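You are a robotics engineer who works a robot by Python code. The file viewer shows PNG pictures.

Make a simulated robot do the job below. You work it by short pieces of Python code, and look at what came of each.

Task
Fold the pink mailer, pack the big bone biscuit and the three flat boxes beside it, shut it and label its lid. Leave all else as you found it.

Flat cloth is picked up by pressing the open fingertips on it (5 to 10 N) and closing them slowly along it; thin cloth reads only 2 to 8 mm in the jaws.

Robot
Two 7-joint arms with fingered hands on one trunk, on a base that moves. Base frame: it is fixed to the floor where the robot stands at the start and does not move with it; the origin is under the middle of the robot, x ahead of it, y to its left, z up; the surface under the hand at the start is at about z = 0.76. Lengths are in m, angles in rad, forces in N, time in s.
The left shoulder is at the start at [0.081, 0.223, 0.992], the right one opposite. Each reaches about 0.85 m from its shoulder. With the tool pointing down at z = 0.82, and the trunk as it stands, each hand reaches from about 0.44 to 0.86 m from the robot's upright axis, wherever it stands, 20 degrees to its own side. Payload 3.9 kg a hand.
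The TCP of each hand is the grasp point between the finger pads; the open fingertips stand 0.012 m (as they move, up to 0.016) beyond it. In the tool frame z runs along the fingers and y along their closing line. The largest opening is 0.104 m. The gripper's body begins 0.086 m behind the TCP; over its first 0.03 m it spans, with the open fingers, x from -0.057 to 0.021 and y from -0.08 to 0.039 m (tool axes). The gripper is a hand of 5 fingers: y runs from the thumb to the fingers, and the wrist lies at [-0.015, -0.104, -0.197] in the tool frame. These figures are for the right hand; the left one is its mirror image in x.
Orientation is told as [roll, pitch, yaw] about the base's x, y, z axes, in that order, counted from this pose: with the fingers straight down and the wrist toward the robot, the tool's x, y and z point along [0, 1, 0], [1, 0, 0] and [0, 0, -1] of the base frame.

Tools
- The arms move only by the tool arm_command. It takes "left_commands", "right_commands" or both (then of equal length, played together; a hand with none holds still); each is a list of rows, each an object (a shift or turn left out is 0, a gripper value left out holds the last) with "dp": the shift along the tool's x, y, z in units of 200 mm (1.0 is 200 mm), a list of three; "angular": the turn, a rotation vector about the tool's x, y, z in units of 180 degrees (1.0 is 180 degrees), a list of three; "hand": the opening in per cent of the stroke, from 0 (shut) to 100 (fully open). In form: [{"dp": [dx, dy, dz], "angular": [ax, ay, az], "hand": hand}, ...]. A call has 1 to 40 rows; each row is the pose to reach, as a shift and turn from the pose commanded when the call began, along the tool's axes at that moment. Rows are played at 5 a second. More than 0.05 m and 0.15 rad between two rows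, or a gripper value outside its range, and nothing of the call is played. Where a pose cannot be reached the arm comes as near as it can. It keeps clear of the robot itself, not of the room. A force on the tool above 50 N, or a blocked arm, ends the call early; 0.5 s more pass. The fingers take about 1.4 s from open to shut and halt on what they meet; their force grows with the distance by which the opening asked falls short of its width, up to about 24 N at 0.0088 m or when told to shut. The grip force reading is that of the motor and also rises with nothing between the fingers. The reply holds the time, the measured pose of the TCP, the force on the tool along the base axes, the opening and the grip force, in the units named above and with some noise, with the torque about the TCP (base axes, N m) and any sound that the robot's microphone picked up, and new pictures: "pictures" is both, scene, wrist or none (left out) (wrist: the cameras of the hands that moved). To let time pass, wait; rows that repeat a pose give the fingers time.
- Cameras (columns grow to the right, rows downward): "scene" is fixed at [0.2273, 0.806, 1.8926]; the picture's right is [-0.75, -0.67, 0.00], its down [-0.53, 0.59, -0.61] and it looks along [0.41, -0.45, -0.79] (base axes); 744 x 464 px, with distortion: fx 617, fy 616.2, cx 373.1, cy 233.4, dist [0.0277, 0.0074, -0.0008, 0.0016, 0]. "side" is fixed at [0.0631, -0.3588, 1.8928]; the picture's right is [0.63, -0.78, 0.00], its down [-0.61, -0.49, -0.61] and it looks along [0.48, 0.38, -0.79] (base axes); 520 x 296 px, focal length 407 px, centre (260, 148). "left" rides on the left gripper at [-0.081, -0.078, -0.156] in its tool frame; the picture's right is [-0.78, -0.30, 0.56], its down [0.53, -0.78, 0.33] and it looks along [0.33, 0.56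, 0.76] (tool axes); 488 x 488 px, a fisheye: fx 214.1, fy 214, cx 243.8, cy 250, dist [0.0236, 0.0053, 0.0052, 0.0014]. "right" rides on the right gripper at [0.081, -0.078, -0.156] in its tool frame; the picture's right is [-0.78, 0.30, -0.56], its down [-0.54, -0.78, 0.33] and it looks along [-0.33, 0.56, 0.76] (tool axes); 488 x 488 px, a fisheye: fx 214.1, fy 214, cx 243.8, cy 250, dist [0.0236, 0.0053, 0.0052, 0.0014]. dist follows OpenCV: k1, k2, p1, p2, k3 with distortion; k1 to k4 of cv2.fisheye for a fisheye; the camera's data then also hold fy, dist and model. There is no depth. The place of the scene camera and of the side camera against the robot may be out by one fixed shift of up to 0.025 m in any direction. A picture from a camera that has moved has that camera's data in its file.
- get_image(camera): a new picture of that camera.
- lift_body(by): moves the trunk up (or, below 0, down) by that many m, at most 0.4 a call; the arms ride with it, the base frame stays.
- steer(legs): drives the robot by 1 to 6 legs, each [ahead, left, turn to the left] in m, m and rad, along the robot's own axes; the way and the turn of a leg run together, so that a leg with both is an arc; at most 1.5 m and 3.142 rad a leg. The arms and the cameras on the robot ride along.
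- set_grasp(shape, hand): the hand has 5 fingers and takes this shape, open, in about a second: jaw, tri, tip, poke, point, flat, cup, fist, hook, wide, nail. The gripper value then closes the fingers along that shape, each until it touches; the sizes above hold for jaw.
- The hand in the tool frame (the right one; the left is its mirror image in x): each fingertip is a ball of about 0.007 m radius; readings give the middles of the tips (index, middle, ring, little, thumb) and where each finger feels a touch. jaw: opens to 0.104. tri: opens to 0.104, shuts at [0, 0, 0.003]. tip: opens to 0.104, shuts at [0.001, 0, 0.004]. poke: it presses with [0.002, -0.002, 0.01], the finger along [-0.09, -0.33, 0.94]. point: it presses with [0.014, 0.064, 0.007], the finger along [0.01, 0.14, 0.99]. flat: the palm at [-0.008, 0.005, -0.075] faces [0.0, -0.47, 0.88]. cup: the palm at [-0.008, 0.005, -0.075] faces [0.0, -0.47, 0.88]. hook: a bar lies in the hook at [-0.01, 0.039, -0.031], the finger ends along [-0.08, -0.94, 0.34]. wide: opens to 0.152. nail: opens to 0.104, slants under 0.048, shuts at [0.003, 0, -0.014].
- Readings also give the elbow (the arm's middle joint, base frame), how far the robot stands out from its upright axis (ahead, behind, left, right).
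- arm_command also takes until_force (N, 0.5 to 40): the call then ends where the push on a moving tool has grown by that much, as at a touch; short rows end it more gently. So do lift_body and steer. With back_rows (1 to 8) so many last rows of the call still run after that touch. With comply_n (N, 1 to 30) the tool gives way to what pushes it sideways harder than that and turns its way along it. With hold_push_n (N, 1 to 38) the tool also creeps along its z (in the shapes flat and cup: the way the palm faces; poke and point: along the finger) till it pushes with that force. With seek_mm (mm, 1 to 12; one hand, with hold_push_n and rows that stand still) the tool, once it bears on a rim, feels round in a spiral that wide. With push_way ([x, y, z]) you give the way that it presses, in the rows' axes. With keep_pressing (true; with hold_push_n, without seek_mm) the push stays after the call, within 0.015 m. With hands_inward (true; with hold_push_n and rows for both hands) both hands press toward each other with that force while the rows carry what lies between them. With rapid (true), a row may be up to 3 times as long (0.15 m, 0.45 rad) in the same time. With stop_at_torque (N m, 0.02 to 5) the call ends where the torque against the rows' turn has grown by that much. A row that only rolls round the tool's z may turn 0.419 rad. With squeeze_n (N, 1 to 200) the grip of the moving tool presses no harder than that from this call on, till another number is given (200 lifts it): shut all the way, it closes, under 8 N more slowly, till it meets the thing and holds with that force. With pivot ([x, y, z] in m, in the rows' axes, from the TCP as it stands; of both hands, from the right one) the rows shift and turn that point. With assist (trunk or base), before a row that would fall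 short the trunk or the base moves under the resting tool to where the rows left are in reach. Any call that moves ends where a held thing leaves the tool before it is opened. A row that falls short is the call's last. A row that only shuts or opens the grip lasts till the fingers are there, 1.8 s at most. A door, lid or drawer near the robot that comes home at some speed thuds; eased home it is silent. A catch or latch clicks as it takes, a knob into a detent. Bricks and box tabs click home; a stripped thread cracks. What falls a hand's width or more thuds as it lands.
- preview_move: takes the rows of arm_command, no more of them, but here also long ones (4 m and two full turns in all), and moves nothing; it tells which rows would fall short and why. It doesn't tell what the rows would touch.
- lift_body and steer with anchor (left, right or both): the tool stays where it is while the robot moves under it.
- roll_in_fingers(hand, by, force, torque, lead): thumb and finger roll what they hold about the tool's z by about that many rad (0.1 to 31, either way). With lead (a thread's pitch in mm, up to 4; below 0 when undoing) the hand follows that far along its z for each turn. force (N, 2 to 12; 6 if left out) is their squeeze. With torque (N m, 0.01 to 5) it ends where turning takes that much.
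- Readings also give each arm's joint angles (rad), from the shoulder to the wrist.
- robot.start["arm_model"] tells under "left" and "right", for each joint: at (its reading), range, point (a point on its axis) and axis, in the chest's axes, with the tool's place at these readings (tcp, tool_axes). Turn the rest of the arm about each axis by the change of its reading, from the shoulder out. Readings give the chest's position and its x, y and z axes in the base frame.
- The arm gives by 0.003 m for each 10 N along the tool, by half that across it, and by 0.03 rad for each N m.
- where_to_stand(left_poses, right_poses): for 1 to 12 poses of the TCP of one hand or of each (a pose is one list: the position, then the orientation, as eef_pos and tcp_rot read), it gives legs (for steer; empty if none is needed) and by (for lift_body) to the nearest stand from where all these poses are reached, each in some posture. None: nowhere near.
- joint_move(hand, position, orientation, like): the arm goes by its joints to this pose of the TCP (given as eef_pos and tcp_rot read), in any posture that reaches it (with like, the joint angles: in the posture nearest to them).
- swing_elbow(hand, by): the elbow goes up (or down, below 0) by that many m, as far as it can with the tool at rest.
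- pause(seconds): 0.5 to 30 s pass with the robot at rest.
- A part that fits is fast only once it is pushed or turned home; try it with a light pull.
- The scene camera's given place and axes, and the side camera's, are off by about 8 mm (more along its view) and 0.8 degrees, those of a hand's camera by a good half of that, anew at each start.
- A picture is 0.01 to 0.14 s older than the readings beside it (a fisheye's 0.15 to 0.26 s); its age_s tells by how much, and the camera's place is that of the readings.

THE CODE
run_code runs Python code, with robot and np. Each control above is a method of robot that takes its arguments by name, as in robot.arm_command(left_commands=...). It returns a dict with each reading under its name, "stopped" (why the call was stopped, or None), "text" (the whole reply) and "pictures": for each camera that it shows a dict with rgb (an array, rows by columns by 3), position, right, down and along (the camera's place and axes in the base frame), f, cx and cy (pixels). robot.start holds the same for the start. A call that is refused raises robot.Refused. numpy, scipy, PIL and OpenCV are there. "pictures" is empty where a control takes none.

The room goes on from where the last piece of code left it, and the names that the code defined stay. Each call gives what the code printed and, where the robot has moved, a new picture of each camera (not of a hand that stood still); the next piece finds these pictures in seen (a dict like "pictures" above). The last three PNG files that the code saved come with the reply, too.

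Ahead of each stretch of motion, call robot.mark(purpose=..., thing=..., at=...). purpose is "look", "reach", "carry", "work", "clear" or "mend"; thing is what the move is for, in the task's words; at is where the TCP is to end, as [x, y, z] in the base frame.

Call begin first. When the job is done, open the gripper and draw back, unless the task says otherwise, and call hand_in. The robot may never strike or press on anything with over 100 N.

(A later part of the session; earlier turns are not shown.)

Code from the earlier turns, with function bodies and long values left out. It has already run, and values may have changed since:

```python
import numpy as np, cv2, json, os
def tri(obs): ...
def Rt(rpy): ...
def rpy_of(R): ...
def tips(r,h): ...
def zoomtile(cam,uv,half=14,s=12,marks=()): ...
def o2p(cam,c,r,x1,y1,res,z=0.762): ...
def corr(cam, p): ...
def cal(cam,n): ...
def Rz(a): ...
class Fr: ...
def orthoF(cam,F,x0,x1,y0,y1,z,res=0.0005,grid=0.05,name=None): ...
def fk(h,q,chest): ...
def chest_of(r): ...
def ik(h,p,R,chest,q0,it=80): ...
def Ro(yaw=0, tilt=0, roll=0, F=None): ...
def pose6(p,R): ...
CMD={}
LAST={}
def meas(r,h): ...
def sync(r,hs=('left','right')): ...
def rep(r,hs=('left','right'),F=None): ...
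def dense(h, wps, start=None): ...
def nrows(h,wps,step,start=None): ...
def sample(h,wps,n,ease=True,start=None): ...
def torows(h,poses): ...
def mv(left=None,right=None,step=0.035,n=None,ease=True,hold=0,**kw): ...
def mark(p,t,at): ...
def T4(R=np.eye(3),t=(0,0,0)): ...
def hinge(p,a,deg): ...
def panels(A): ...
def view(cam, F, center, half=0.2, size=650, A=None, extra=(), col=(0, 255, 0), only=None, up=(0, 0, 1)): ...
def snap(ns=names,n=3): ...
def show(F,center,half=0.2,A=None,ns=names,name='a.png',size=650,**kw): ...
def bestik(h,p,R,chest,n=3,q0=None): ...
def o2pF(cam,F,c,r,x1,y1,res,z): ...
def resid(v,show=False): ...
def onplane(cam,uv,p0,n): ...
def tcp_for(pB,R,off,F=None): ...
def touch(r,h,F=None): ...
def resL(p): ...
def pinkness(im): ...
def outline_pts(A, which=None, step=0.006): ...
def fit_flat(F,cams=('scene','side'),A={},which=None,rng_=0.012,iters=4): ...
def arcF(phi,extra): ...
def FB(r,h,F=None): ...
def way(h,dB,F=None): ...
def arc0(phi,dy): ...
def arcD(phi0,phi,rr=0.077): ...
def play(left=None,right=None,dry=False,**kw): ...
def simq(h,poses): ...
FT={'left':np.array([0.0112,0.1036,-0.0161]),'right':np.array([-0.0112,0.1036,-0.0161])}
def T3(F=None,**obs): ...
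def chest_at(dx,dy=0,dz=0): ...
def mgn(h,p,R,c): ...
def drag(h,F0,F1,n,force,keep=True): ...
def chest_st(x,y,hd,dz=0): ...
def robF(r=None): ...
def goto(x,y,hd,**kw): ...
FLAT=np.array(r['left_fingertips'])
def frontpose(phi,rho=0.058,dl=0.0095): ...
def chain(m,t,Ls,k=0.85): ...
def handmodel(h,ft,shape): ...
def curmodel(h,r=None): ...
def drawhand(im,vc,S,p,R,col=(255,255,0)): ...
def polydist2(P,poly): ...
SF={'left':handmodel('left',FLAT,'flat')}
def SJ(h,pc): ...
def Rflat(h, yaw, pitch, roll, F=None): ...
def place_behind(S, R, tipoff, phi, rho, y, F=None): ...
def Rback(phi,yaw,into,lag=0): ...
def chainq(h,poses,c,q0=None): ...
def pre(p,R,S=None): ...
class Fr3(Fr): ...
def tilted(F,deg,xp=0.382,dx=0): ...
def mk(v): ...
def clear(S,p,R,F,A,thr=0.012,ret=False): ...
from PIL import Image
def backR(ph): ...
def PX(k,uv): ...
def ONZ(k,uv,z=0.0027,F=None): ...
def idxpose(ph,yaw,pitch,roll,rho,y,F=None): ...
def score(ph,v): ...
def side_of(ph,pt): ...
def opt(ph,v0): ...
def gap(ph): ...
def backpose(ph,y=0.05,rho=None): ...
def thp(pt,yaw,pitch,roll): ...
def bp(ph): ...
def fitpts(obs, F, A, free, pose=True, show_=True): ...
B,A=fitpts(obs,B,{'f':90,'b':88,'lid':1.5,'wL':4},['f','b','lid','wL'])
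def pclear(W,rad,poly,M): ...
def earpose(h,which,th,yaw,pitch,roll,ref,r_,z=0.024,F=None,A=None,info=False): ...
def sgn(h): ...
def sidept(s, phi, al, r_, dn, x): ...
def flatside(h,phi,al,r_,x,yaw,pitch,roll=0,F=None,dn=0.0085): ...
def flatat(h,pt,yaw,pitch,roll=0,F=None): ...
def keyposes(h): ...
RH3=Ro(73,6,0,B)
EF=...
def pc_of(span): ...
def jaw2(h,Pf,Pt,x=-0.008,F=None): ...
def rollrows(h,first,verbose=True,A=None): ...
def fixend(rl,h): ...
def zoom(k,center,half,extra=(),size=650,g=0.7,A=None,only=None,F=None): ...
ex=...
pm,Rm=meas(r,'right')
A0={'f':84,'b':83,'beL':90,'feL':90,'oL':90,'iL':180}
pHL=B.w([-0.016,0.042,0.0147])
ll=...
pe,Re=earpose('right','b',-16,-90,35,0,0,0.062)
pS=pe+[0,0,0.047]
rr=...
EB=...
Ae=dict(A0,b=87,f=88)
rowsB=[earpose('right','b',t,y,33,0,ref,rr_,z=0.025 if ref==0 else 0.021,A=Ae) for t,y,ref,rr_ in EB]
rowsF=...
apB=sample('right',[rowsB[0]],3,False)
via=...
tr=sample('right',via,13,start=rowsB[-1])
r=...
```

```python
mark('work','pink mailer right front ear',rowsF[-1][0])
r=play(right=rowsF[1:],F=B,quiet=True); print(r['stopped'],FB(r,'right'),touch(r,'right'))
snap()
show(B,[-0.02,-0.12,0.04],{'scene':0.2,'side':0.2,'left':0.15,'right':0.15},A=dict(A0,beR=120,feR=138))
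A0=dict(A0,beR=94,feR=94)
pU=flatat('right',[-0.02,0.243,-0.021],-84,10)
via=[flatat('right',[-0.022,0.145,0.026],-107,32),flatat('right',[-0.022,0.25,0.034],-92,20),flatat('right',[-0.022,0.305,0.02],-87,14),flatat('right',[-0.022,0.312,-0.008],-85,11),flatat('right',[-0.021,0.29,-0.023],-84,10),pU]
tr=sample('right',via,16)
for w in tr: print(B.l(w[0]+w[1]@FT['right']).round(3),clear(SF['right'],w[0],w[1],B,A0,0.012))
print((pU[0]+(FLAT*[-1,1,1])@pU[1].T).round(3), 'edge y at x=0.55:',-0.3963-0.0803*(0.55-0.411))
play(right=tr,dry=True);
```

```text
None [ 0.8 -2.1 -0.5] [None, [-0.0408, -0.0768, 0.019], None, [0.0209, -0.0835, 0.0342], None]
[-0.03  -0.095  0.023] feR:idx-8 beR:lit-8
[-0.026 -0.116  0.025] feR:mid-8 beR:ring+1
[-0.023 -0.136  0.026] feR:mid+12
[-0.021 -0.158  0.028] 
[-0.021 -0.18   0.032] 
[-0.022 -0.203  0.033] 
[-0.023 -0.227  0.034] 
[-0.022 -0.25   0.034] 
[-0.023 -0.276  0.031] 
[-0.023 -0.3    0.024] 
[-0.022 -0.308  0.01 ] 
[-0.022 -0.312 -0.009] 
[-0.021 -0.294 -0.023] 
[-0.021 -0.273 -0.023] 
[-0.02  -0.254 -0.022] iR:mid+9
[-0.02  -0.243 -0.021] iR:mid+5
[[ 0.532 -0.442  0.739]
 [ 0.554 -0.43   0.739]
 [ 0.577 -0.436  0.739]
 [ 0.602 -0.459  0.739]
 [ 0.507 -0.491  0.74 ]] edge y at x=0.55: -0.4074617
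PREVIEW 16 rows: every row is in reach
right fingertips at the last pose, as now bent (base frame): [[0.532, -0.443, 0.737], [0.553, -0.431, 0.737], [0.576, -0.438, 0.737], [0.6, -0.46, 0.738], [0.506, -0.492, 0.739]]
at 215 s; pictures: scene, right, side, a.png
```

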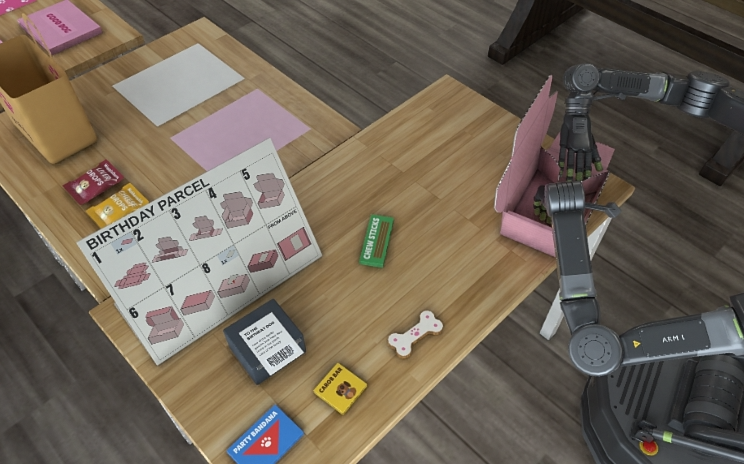

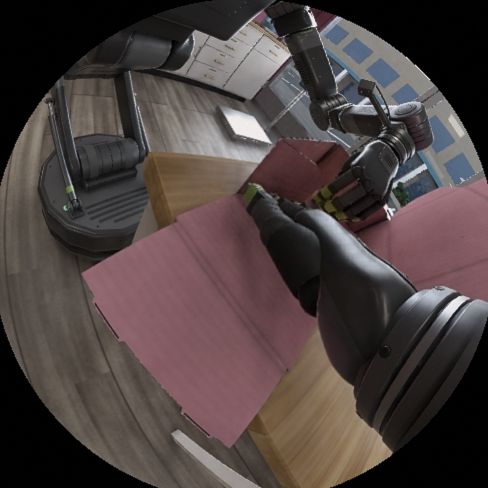

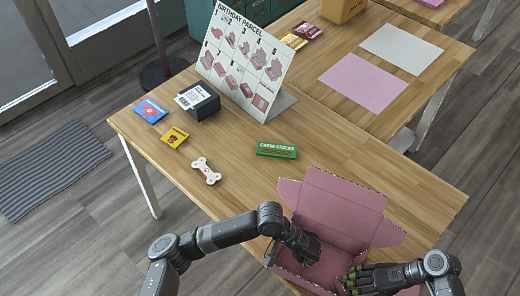

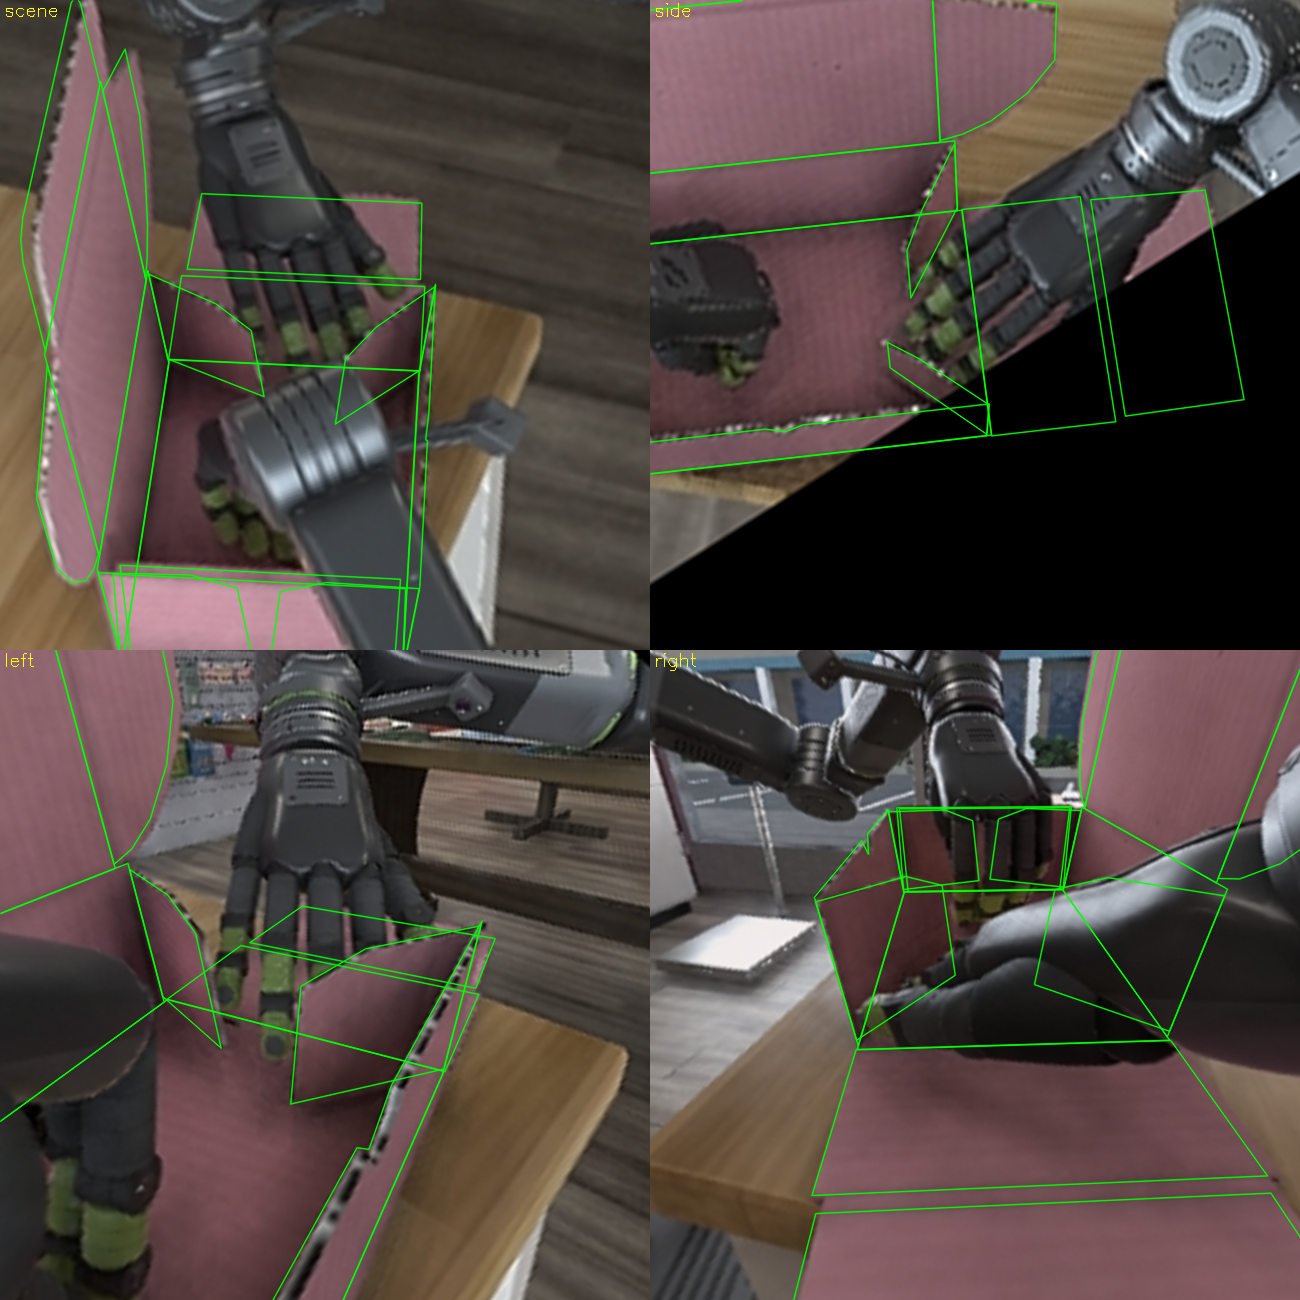

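```python
mark('reach','pink mailer right side panel',pU[0])
r=play(right=tr,F=B); print(FB(r,'right'),touch(r,'right'),r['right_elbow'])
snap()
show(B,[0.0,-0.15,0.04],{'scene':0.2,'side':0.2,'left':0.15,'right':0.15},A=A0)
up=[flatat('right',[-0.02,y,z],-84,10) for y,z in ((0.243,-0.008),(0.242,0.006),(0.239,0.021),(0.234,0.037))]
sch=[(32,0,0.032,-0.018,-85,10),(41,0,0.038,-0.016,-86,10),(50,0,0.043,-0.014,-87,11),(59,0,0.046,-0.012,-88,12),(68,0,0.048,-0.01,-89,13),(77,0,0.048,-0.01,-90,14),(85,0,0.048,-0.01,-90,15),(92,0,0.048,-0.01,-90,16),(91,15,0.050,-0.01,-90,18),(91,30,0.052,-0.01,-90,22),(91,45,0.054,-0.01,-90,26),(91,60,0.054,-0.01,-90,30),(91,75,0.054,-0.01,-90,35),(91,90,0.054,-0.01,-90,41)]
for s_ in sch:
    w=flatside('right',*s_); up.append(w); print(s_,B.l(w[0]+w[1]@FT['right']).round(3),clear(SF['right'],*w,B,dict(A0,oR=s_[0],iR=s_[1]),0.012))
play(right=up,dry=True);
```

```text
t 218.3 stopped: None
  left w [ 0.5018 -0.1554  0.7743] ('B', array([-0.0169,  0.0364,  0.0143])) rpy [ -0.2  -0.8 -64.1] F [-2.7, -1.5, 24.2] M [-0.17, 0.14, -0.02] gap 0.0 gf 24.1 q [1.269, 0.487, -0.878, 1.74, 1.33, -1.386, -0.318]
  right w [ 0.5498 -0.5156  0.6709] ('B', array([-0.0414, -0.3262, -0.0891])) rpy [  0.3 -27.8  95. ] F [1.1, 0.8, 0.4] M [0.0, 0.0, -0.01] gap 0.0 gf 0.1 q [0.956, 1.091, -0.902, 1.227, 2.436, -1.332, -1.723]
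   left_still pressing with : 24
   left_touch : [[-0.0055, 0.0022, 0.0071], None, None, None, None]
   right joints allow a turn about the tool's z of : [1.047, -1.571]
[1.24 0.57 0.4 ] None [0.2953, -0.7509, 0.8727]
(32, 0, 0.032, -0.018, -85, 10) [-0.018 -0.227  0.055] iR:mid+1
(41, 0, 0.038, -0.016, -86, 10) [-0.016 -0.222  0.074] iR:mid+1
(50, 0, 0.043, -0.014, -87, 11) [-0.014 -0.213  0.093] iR:mid+1
(59, 0, 0.046, -0.012, -88, 12) [-0.012 -0.199  0.108] iR:mid+1
(68, 0, 0.048, -0.01, -89, 13) [-0.01  -0.182  0.121] iR:mid+1
(77, 0, 0.048, -0.01, -90, 14) [-0.01  -0.162  0.128] iR:mid+1
(85, 0, 0.048, -0.01, -90, 15) [-0.01  -0.144  0.133] iR:mid+1
(92, 0, 0.048, -0.01, -90, 16) [-0.01  -0.128  0.134] iR:mid+1
(91, 15, 0.05, -0.01, -90, 18) [-0.01  -0.116  0.137] iR:mid+1
(91, 30, 0.052, -0.01, -90, 22) [-0.01  -0.102  0.135] iR:mid+1
(91, 45, 0.054, -0.01, -90, 26) [-0.01  -0.087  0.13 ] iR:mid+1
(91, 60, 0.054, -0.01, -90, 30) [-0.01  -0.076  0.12 ] iR:mid+1
(91, 75, 0.054, -0.01, -90, 35) [-0.01  -0.068  0.107] iR:mid+1
(91, 90, 0.054, -0.01, -90, 41) [-0.01  -0.063  0.093] iR:mid+1
PREVIEW 18 rows: every row is in reach
right fingertips at the last pose, as now bent (base frame): [[0.506, -0.266, 0.859], [0.526, -0.252, 0.854], [0.55, -0.256, 0.858], [0.576, -0.272, 0.871], [0.486, -0.309, 0.883]]
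at 218 s; pictures: scene, right, side, a.png
```

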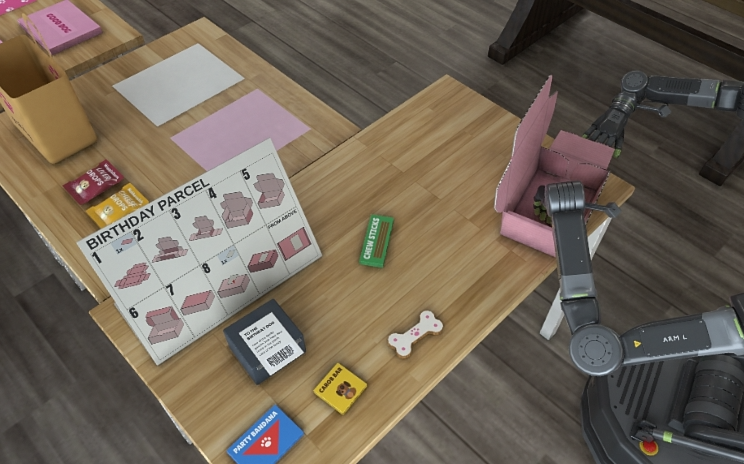

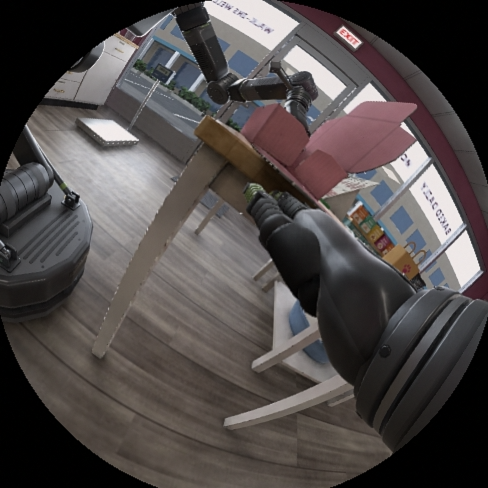

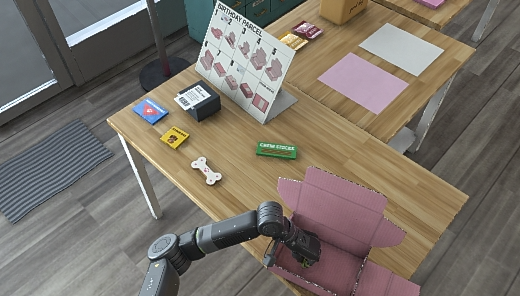

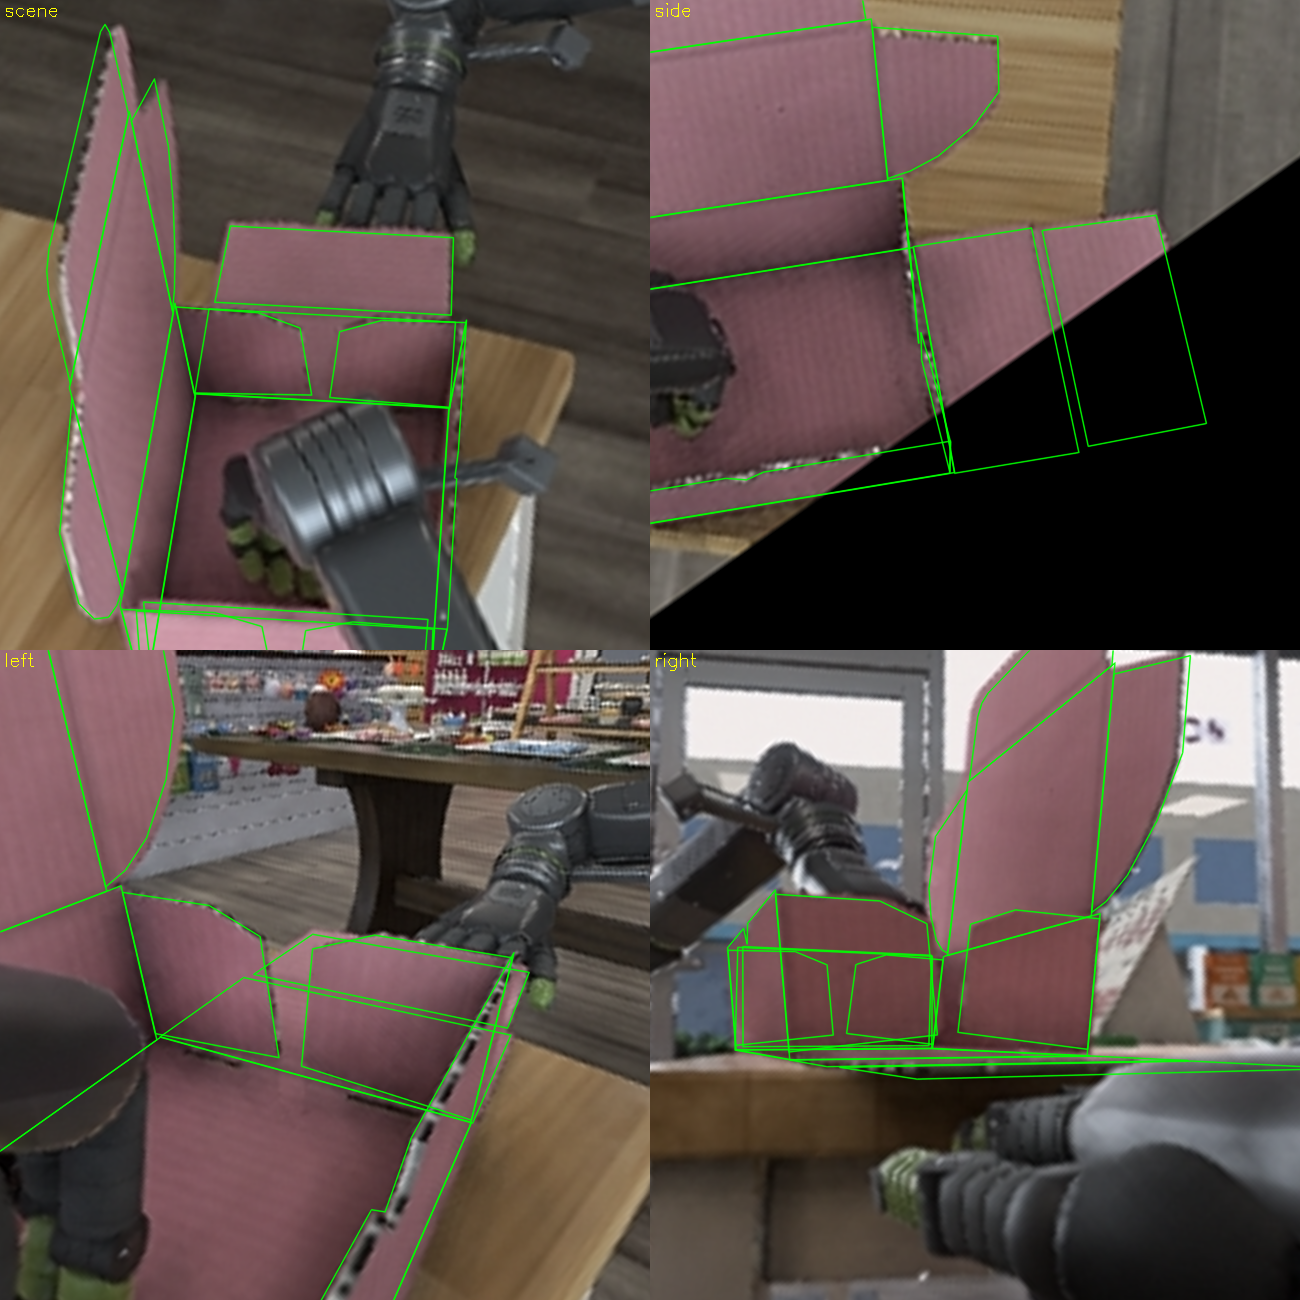

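```python
mark('work','pink mailer right side wall',up[-1][0])
r=play(right=up,F=B,quiet=True); print(r['stopped'],FB(r,'right'),touch(r,'right'))
snap()
show(B,[0.0,-0.10,0.07],{'scene':0.17,'side':0.17,'left':0.13,'right':0.15},A=dict(A0,oR=91,iR=88))
```

```text
None [ 0.08 -0.63  1.4 ] [None, [-0.01, -0.0575, 0.0899], None, None, None]
at 222 s; pictures: scene, right, side, a.png
```

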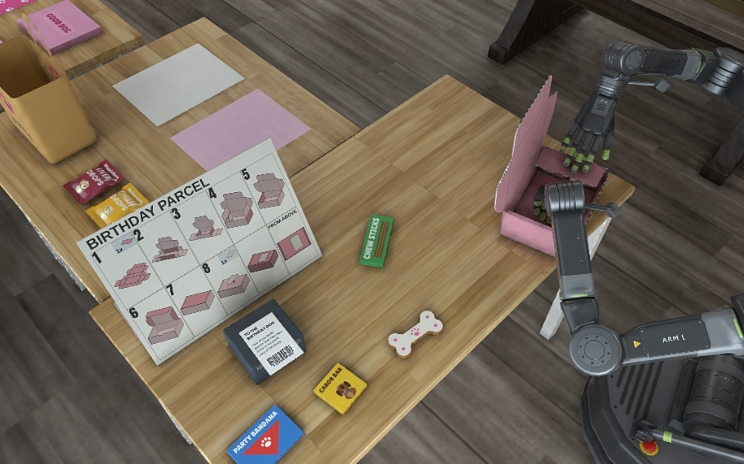

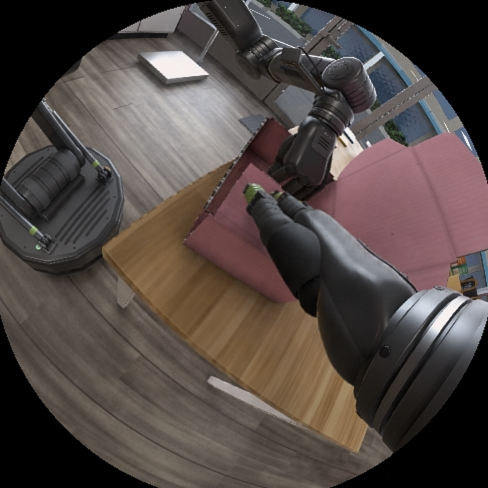

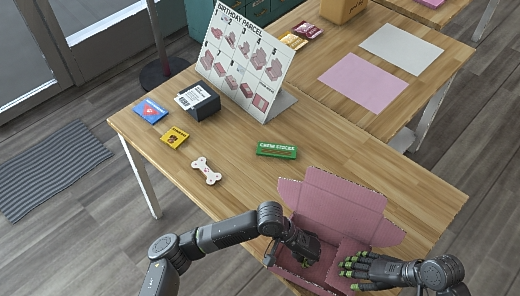

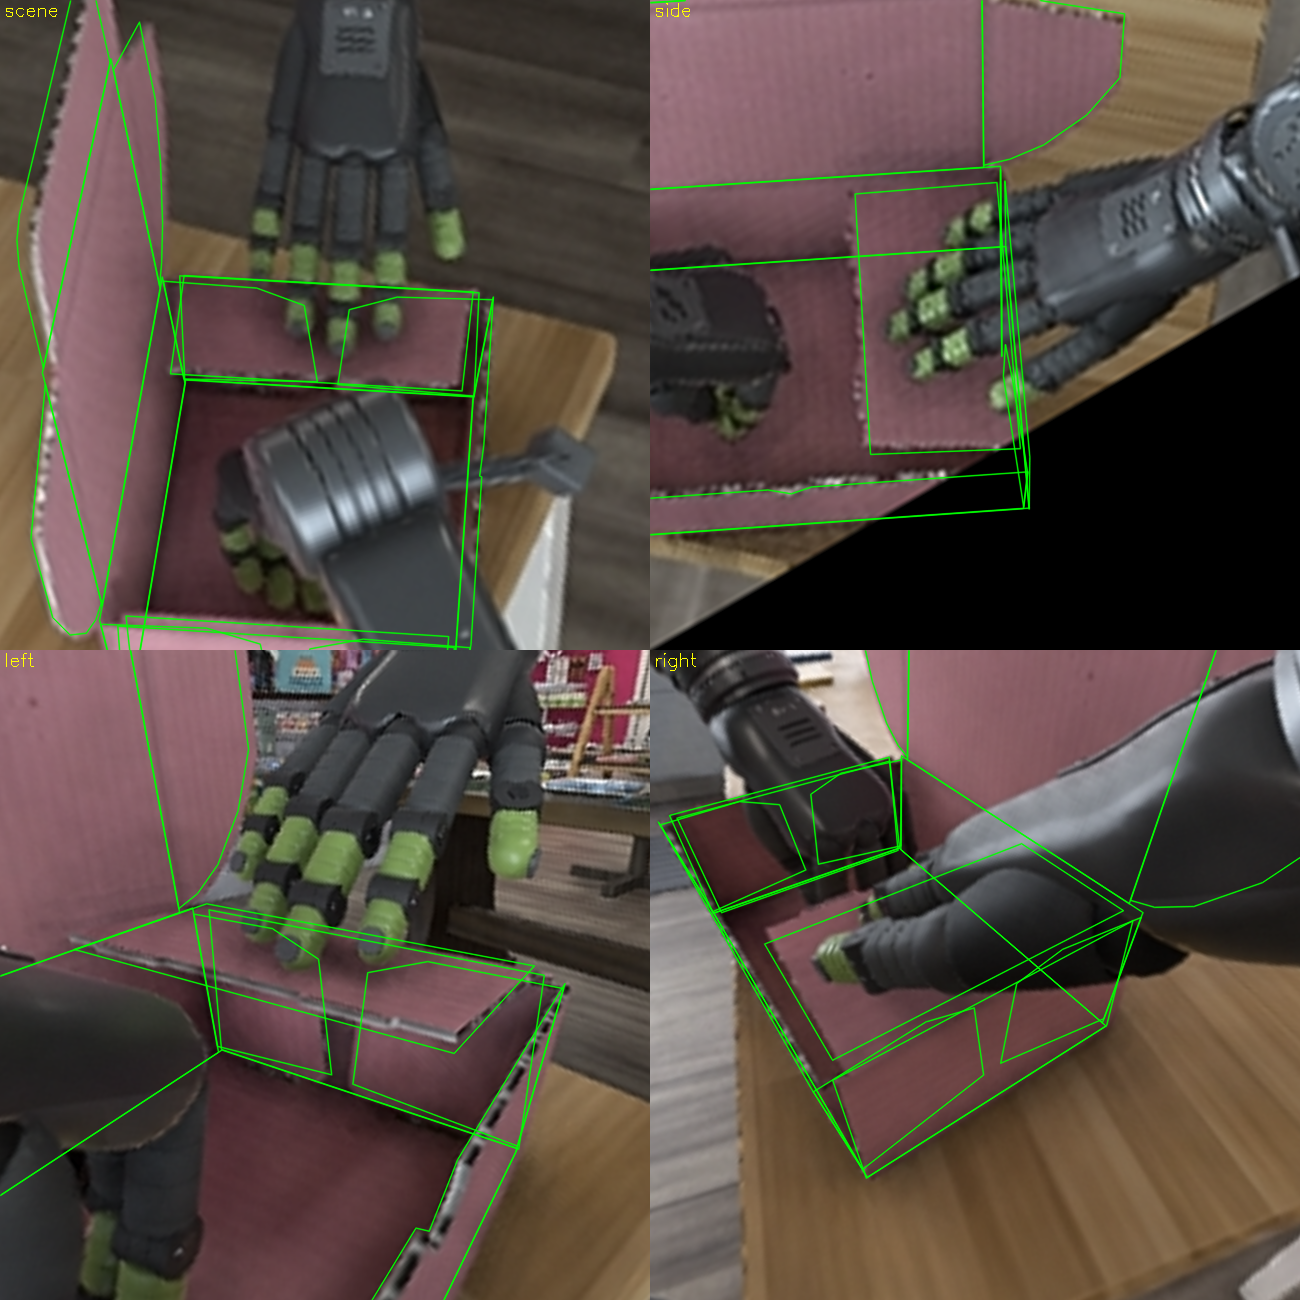

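```python
bk=[flatat('right',[-0.01,y,z],-90,pt) for y,z,pt in [(0.072,0.112,34),(0.092,0.126,27),(0.117,0.132,20),(0.143,0.134,13),(0.166,0.136,7),(0.178,0.137,4)]]
p,R=bk[-1]; Aq=dict(A0,oR=58,iR=44)
print(clear(SF['right'],p,R,B,Aq,0.03),'|',clear(SJ('right',100),p,R,B,Aq,0.03),B.l(p))
mark('reach','pink mailer right inner wall (new grip)',p)
r=play(right=bk,F=B,quiet=True); print(r['stopped'],FB(r,'right'),touch(r,'right'))
r=robot.set_grasp(shape='jaw',hand='right'); LAST['r']=r; rep(r,F=B)
snap()
show(B,[0.0,-0.14,0.07],{'scene':0.17,'side':0.17,'left':0.13,'right':0.15},A=Aq)
rl=rollrows('right',[(54,42,0.052,35),(63,47,0.053,35),(73,52,0.054,34),(83,58,0.055,32),(90,68,0.055,30)])
rl[5]=jaw2('right',sidept(-1,90,82,0.055,0.0072,0),sidept(-1,90,82,0.062-0.078,0.009,0))
ap=sample('right',[rl[0]],2,False)
fin=[(B.w([-0.008,-y,z]),Ro(90,t,0,B),pc) for y,z,t,pc in ((0.1065,0.041,5,36),(0.1105,0.036,2,27),(0.115,0.032,0,17),(0.1185,0.030,0,8),(0.1195,0.030,0,0))]
play(right=ap+rl[1:10]+fin,dry=True);
```

```text
iR:mid+16 |  [-0.0212 -0.2551  0.0619]
None [ 0.18 -0.14 -0.6 ] None
t 225.0 stopped: None
  left w [ 0.5019 -0.1555  0.7742] ('B', array([-0.0168,  0.0363,  0.0142])) rpy [ -0.2  -0.8 -64.1] F [-1.8, -1.3, 24.4] M [-0.12, 0.13, -0.02] gap 0.0 gf 24.2 q [1.269, 0.487, -0.878, 1.74, 1.33, -1.386, -0.316]
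  right w [ 0.5546 -0.4412  0.8236] ('B', array([-0.0219, -0.2542,  0.0636])) rpy [ -0.5 -33.6 101.5] F [0.1, -0.4, -0.3] M [0.01, -0.02, 0.01] gap 0.0999 gf 0.1 q [1.203, 1.054, -0.85, 1.405, 2.456, -1.389, -1.393]
   left_still pressing with : 24
   left_touch : [[-0.0056, 0.0018, 0.0072], None, None, None, None]
54 42 [-0.008 -0.21   0.103] tilt 35 pc 66 iR:mid+0 0.48/0.85
63 47 [-0.008 -0.186  0.11 ] tilt 35 pc 66 iR:mid+0 0.52/0.84
73 52 [-0.008 -0.158  0.112] tilt 34 pc 66 iR:mid+0 0.56/0.84
83 58 [-0.008 -0.13   0.108] tilt 32 pc 66 iR:mid+0 0.61/0.84
90 68 [-0.008 -0.11   0.096] tilt 30 pc 66 iR:mid+0 0.65/0.84
90 82 [-0.008 -0.1    0.083] tilt 32 pc 61 oR:thumb-0 iR:mid-1 0.68/0.83
90 95 [-0.008 -0.098  0.077] tilt 23 pc 58 oR:thumb-0 iR:mid-1 0.68/0.86
90 108 [-0.008 -0.098  0.067] tilt 17 pc 55 feR:thumb+8 oR:thumb-0 iR:mid-1 0.68/0.88
90 121 [-0.008 -0.099  0.058] tilt 12 pc 51 feR:thumb+8 oR:thumb-0 iR:mid-1 0.68/0.89
90 134 [-0.008 -0.102  0.049] tilt 8 pc 45 feR:thumb+8 oR:thumb-0 iR:mid-1 0.67/0.90
90 147 [-0.008 -0.106  0.041] tilt 5 pc 36 feR:thumb+8 oR:thumb-0 iR:mid-1 0.66/0.90
90 159 [-0.008 -0.11   0.035] tilt 1 pc 27 feR:thumb+8 oR:thumb-0 iR:mid-0 0.65/0.91
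90 170 [-0.008 -0.115  0.031] tilt 2 pc 18 feR:thumb+8 beR:mid+8 oR:thumb-1 iR:mid-0 0.64/0.92
90 180 [-0.008 -0.119  0.029] tilt 7 pc 9 feR:idx-1 beR:mid-1 oR:thumb-1 iR:mid-0 0.62/0.93
PREVIEW 16 rows: every row is in reach
right fingertips at the last pose, as now bent (base frame): [[0.523, -0.249, 0.786], [0.539, -0.245, 0.785], [0.555, -0.238, 0.789], [0.573, -0.24, 0.808], [0.543, -0.36, 0.784]]
at 225 s; pictures: scene, right, side, a.png
```

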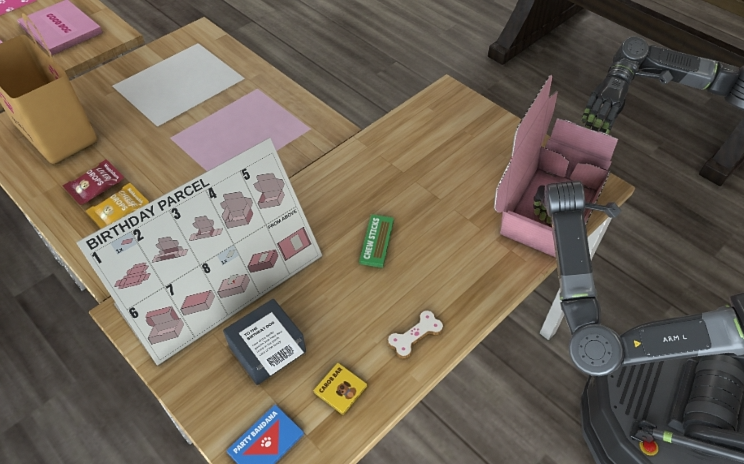

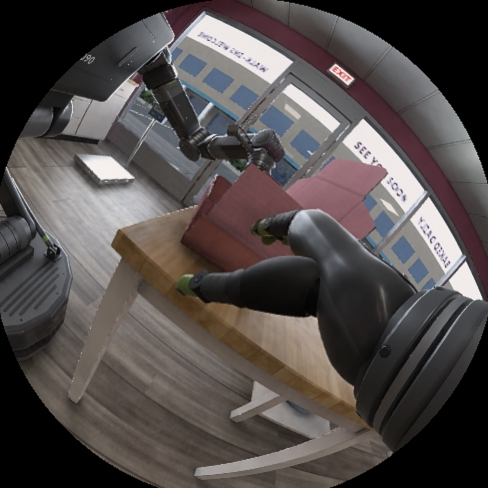

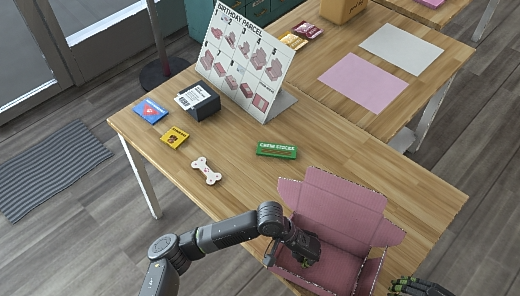

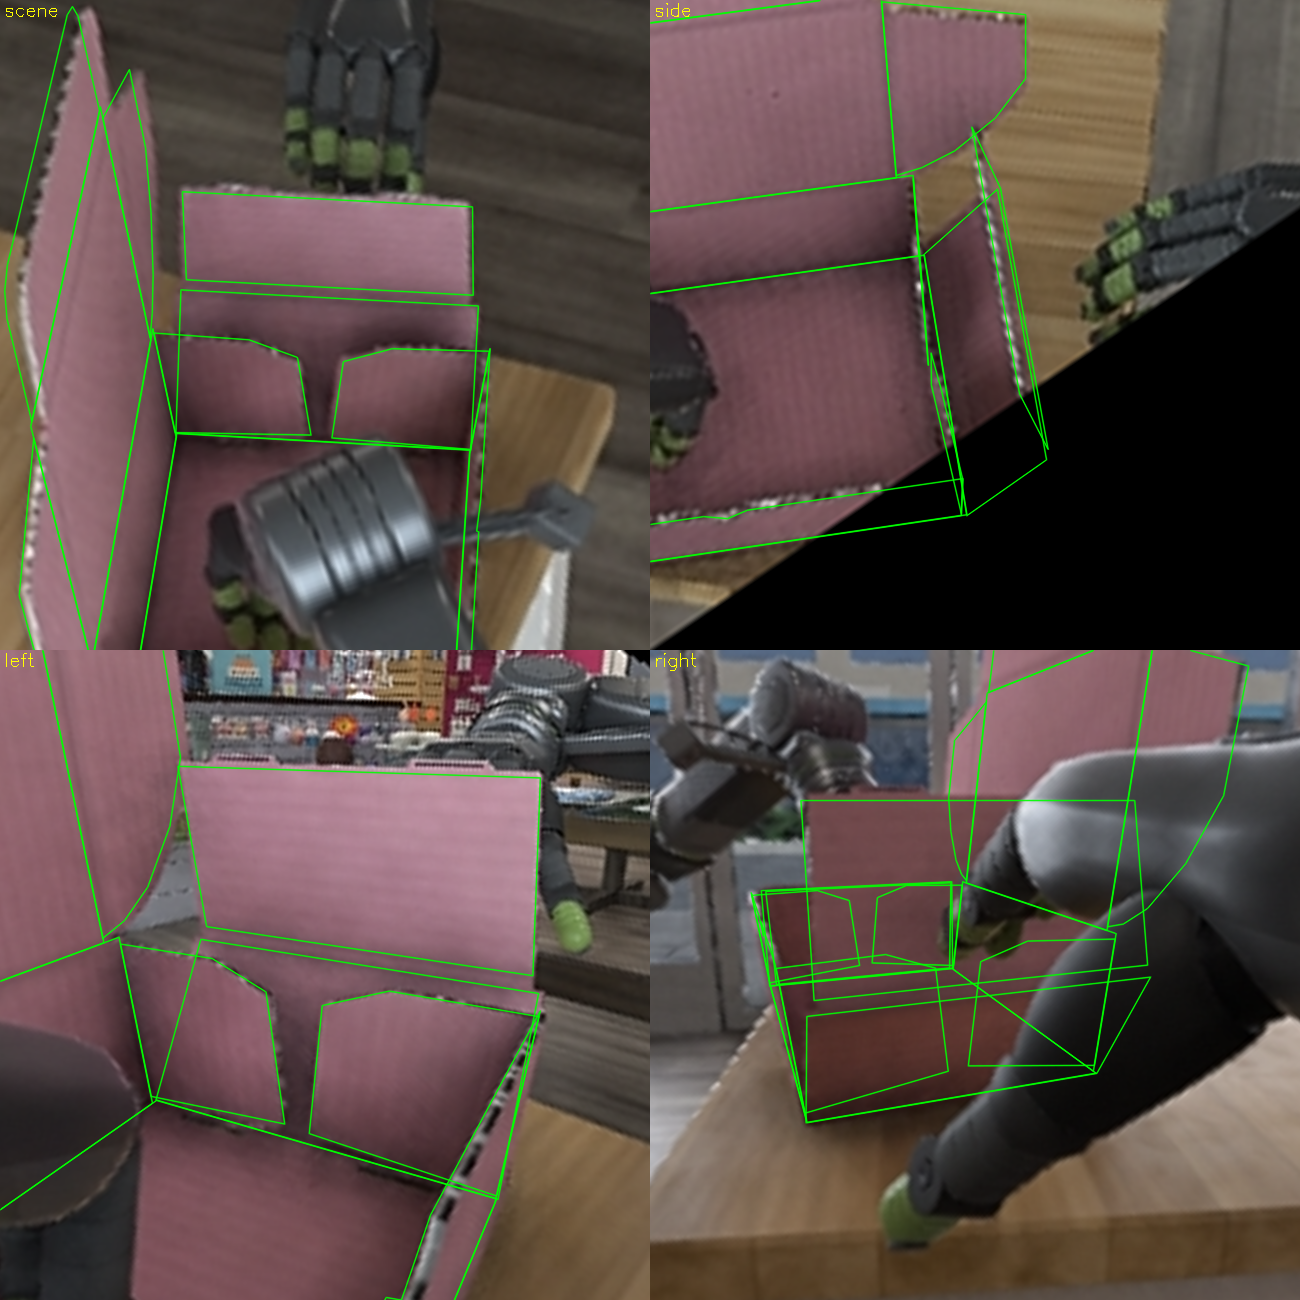

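```python
sync(LAST['r'],('right',)); ap=sample('right',[rl[0]],2,False)
fin=[(B.w([-0.008,-y,z]),Ro(90,t,0,B),pc) for y,z,t,pc in ((0.1065,0.041,5,36),(0.1105,0.036,2,27),(0.115,0.033,0,17),(0.1185,0.032,0,8),(0.1195,0.032,0,0))]
mark('work','pink mailer right inner wall',fin[-1][0])
r=play(right=ap+rl[1:10]+fin+[fin[-1]],F=B); print(FB(r,'right'),touch(r,'right'),B.l(tips(r,'right')).round(3))
snap()
exR=[(x,-y,z) for x,y,z in ex]
a=np.hstack([zoom('left',[0.0,-0.116,0.03],0.09,exR),zoom('scene',[-0.0,-0.116,0.05],0.12,exR)])
b=np.hstack([zoom('right',[-0.05,-0.12,0.06],0.07,exR),zoom('side',[0.0,-0.116,0.05],0.1,exR)])
Image.fromarray(np.vstack([a,b])).save('a.png')
```

```text
t 229.0 stopped: None
  left w [ 0.5019 -0.1553  0.7743] ('B', array([-0.0168,  0.0365,  0.0143])) rpy [ -0.1  -1.  -64.1] F [-2.2, -3.7, 24.7] M [-0.14, 0.1, -0.01] gap 0.0 gf 24.1 q [1.271, 0.485, -0.878, 1.742, 1.328, -1.384, -0.314]
  right w [ 0.5408 -0.3062  0.7901] ('B', array([-0.0086, -0.1191,  0.0301])) rpy [  0.   -0.3 101.7] F [-0.3, 5.5, 0.4] M [0.09, 0.02, 0.0] gap 0.0301 gf 11.7 q [1.592, 0.752, -1.251, 1.623, 1.854, -1.257, -0.775]
   left_still pressing with : 24
   right_touch : [[0.0059, 0.018, 0.0055], [-0.0108, 0.0189, 0.006], [-0.0278, 0.018, 0.0012], None, [0.0009, -0.0071, 0.0017]]
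   right joints allow a turn about the tool's z of : [3.491, -2.269]
[0.8  5.45 0.4 ] [[-0.0146, -0.1011, 0.0247], [0.0021, -0.1002, 0.0242], [0.0191, -0.101, 0.029], None, [-0.0095, -0.1262, 0.0284]] [[-0.014 -0.096  0.027]
 [ 0.003 -0.096  0.026]
 [ 0.02  -0.096  0.03 ]
 [ 0.034 -0.099  0.043]
 [-0.009 -0.131  0.029]]
at 229 s; pictures: scene, right, side, a.png
```

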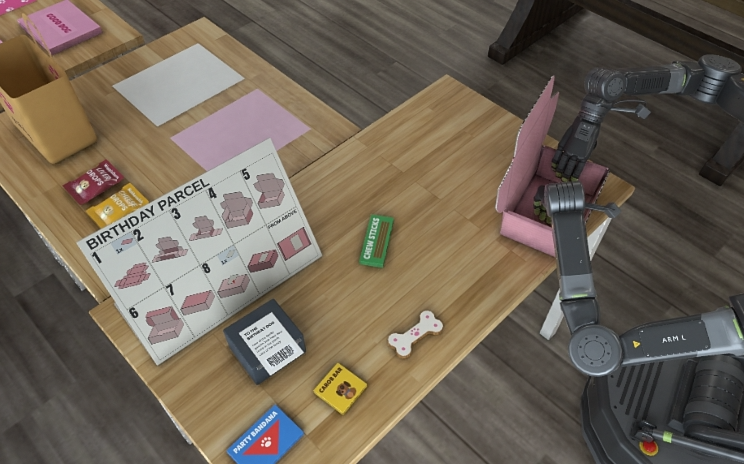

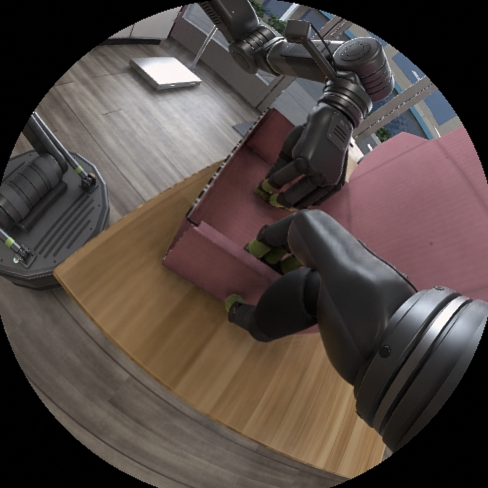

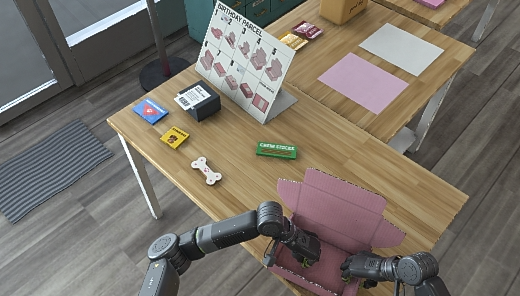

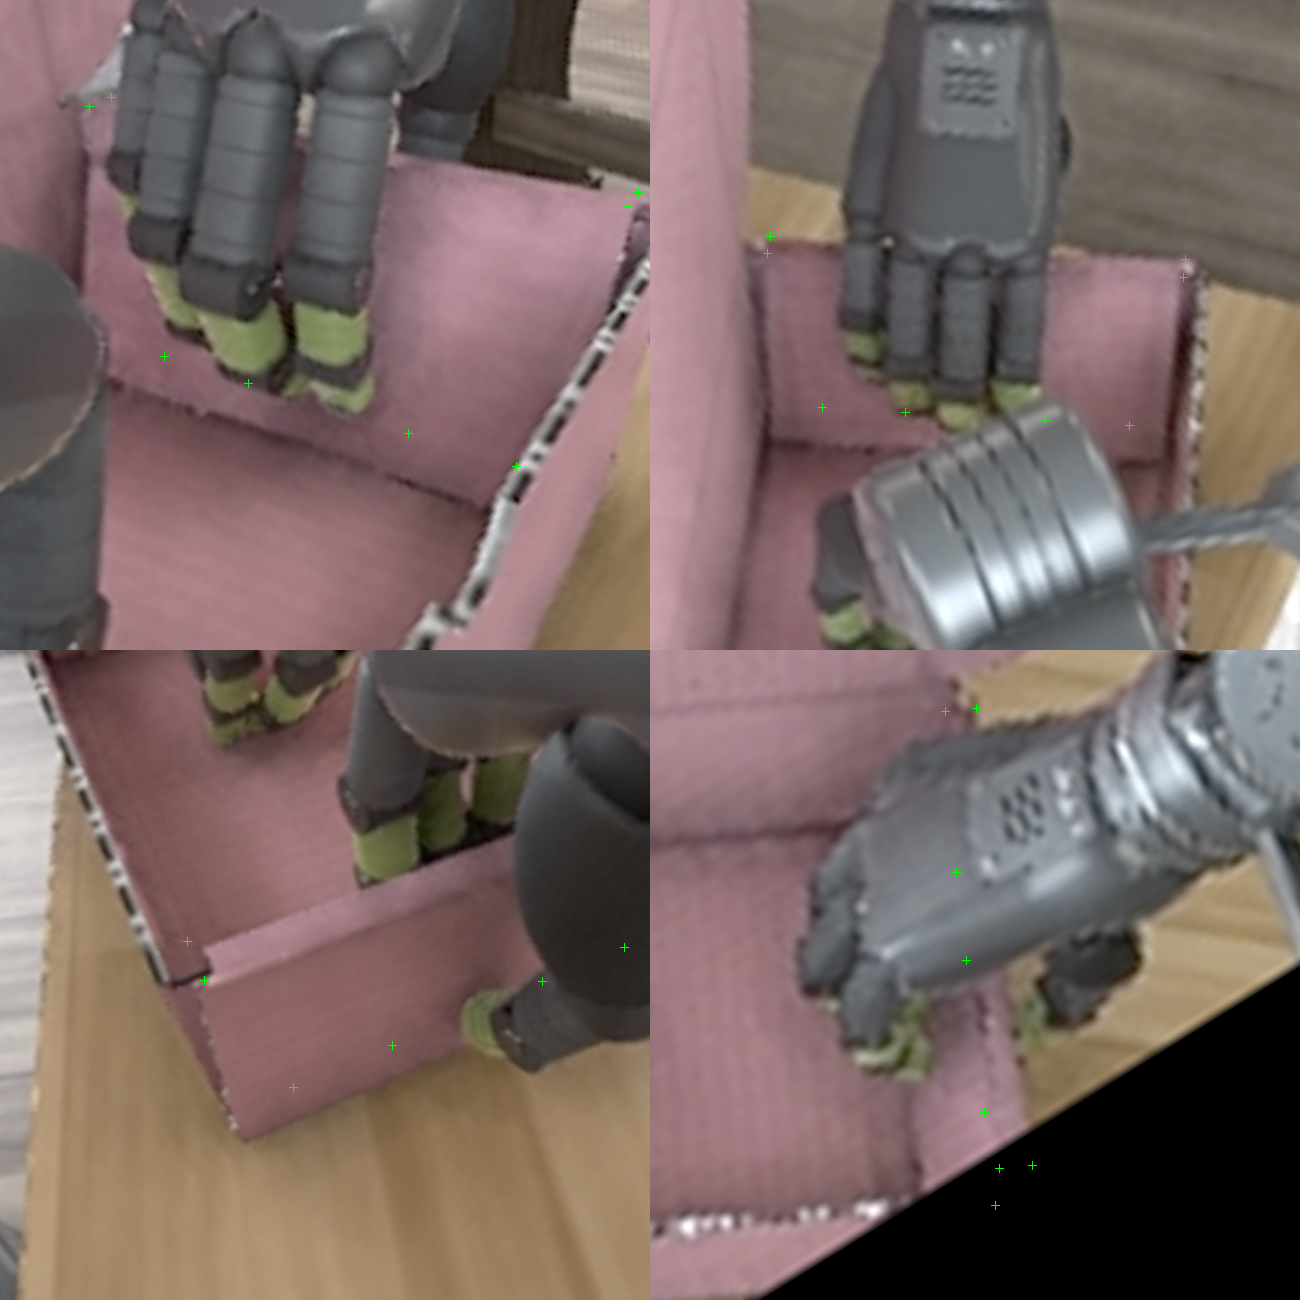

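```python
r=play(right=[(CMD['right'][0],CMD['right'][1],0)]*3,F=B); print(FB(r,'right'),touch(r,'right'),B.l(tips(r,'right')).round(3))
snap()
a=np.hstack([zoom('left',[0.0,-0.116,0.03],0.09,exR),zoom('scene',[-0.0,-0.116,0.05],0.12,exR)])
b=np.hstack([zoom('right',[-0.05,-0.12,0.06],0.07,exR),zoom('side',[0.0,-0.116,0.05],0.1,exR)])
Image.fromarray(np.vstack([a,b])).save('a.png')
```

```text
t 230.1 stopped: None
  left w [ 0.5019 -0.1554  0.7743] ('B', array([-0.0168,  0.0364,  0.0143])) rpy [ -0.1  -1.  -64.1] F [-2.3, -2.1, 24.3] M [-0.2, 0.15, 0.02] gap 0.0 gf 23.6 q [1.271, 0.485, -0.878, 1.742, 1.328, -1.386, -0.314]
  right w [ 0.5409 -0.3053  0.7907] ('B', array([-0.0083, -0.1183,  0.0307])) rpy [  0.   -0.3 101.8] F [1.1, 4.6, 1.2] M [0.1, 0.04, 0.06] gap 0.0234 gf 21.5 q [1.59, 0.754, -1.25, 1.623, 1.855, -1.258, -0.777]
   left_mean force : [-1.86, -2.95, 24.57]
   left_still pressing with : 24
   left_touch : [[-0.0067, 0.0011, 0.0071], None, None, None, None]
   right_mean force : [-0.07, 5.43, 1.47]
   right_touch : [[0.0066, 0.0149, 0.0047], [-0.011, 0.0154, 0.005], [-0.0274, 0.0141, 0.0012], [-0.0434, 0.0126, -0.0109], [0.0013, -0.0048, 0.0016]]
   right joints allow a turn about the tool's z of : [3.491, -2.269]
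[1.01 5.34 1.47] [[-0.015, -0.1034, 0.0261], [0.0026, -0.1028, 0.0258], [0.019, -0.104, 0.0296], [0.035, -0.1055, 0.0417], [-0.0096, -0.1231, 0.0291]] [[-0.015 -0.099  0.027]
 [ 0.002 -0.098  0.026]
 [ 0.019 -0.098  0.03 ]
 [ 0.035 -0.101  0.044]
 [-0.01  -0.128  0.03 ]]
at 231 s; pictures: scene, right, side, a.png
```

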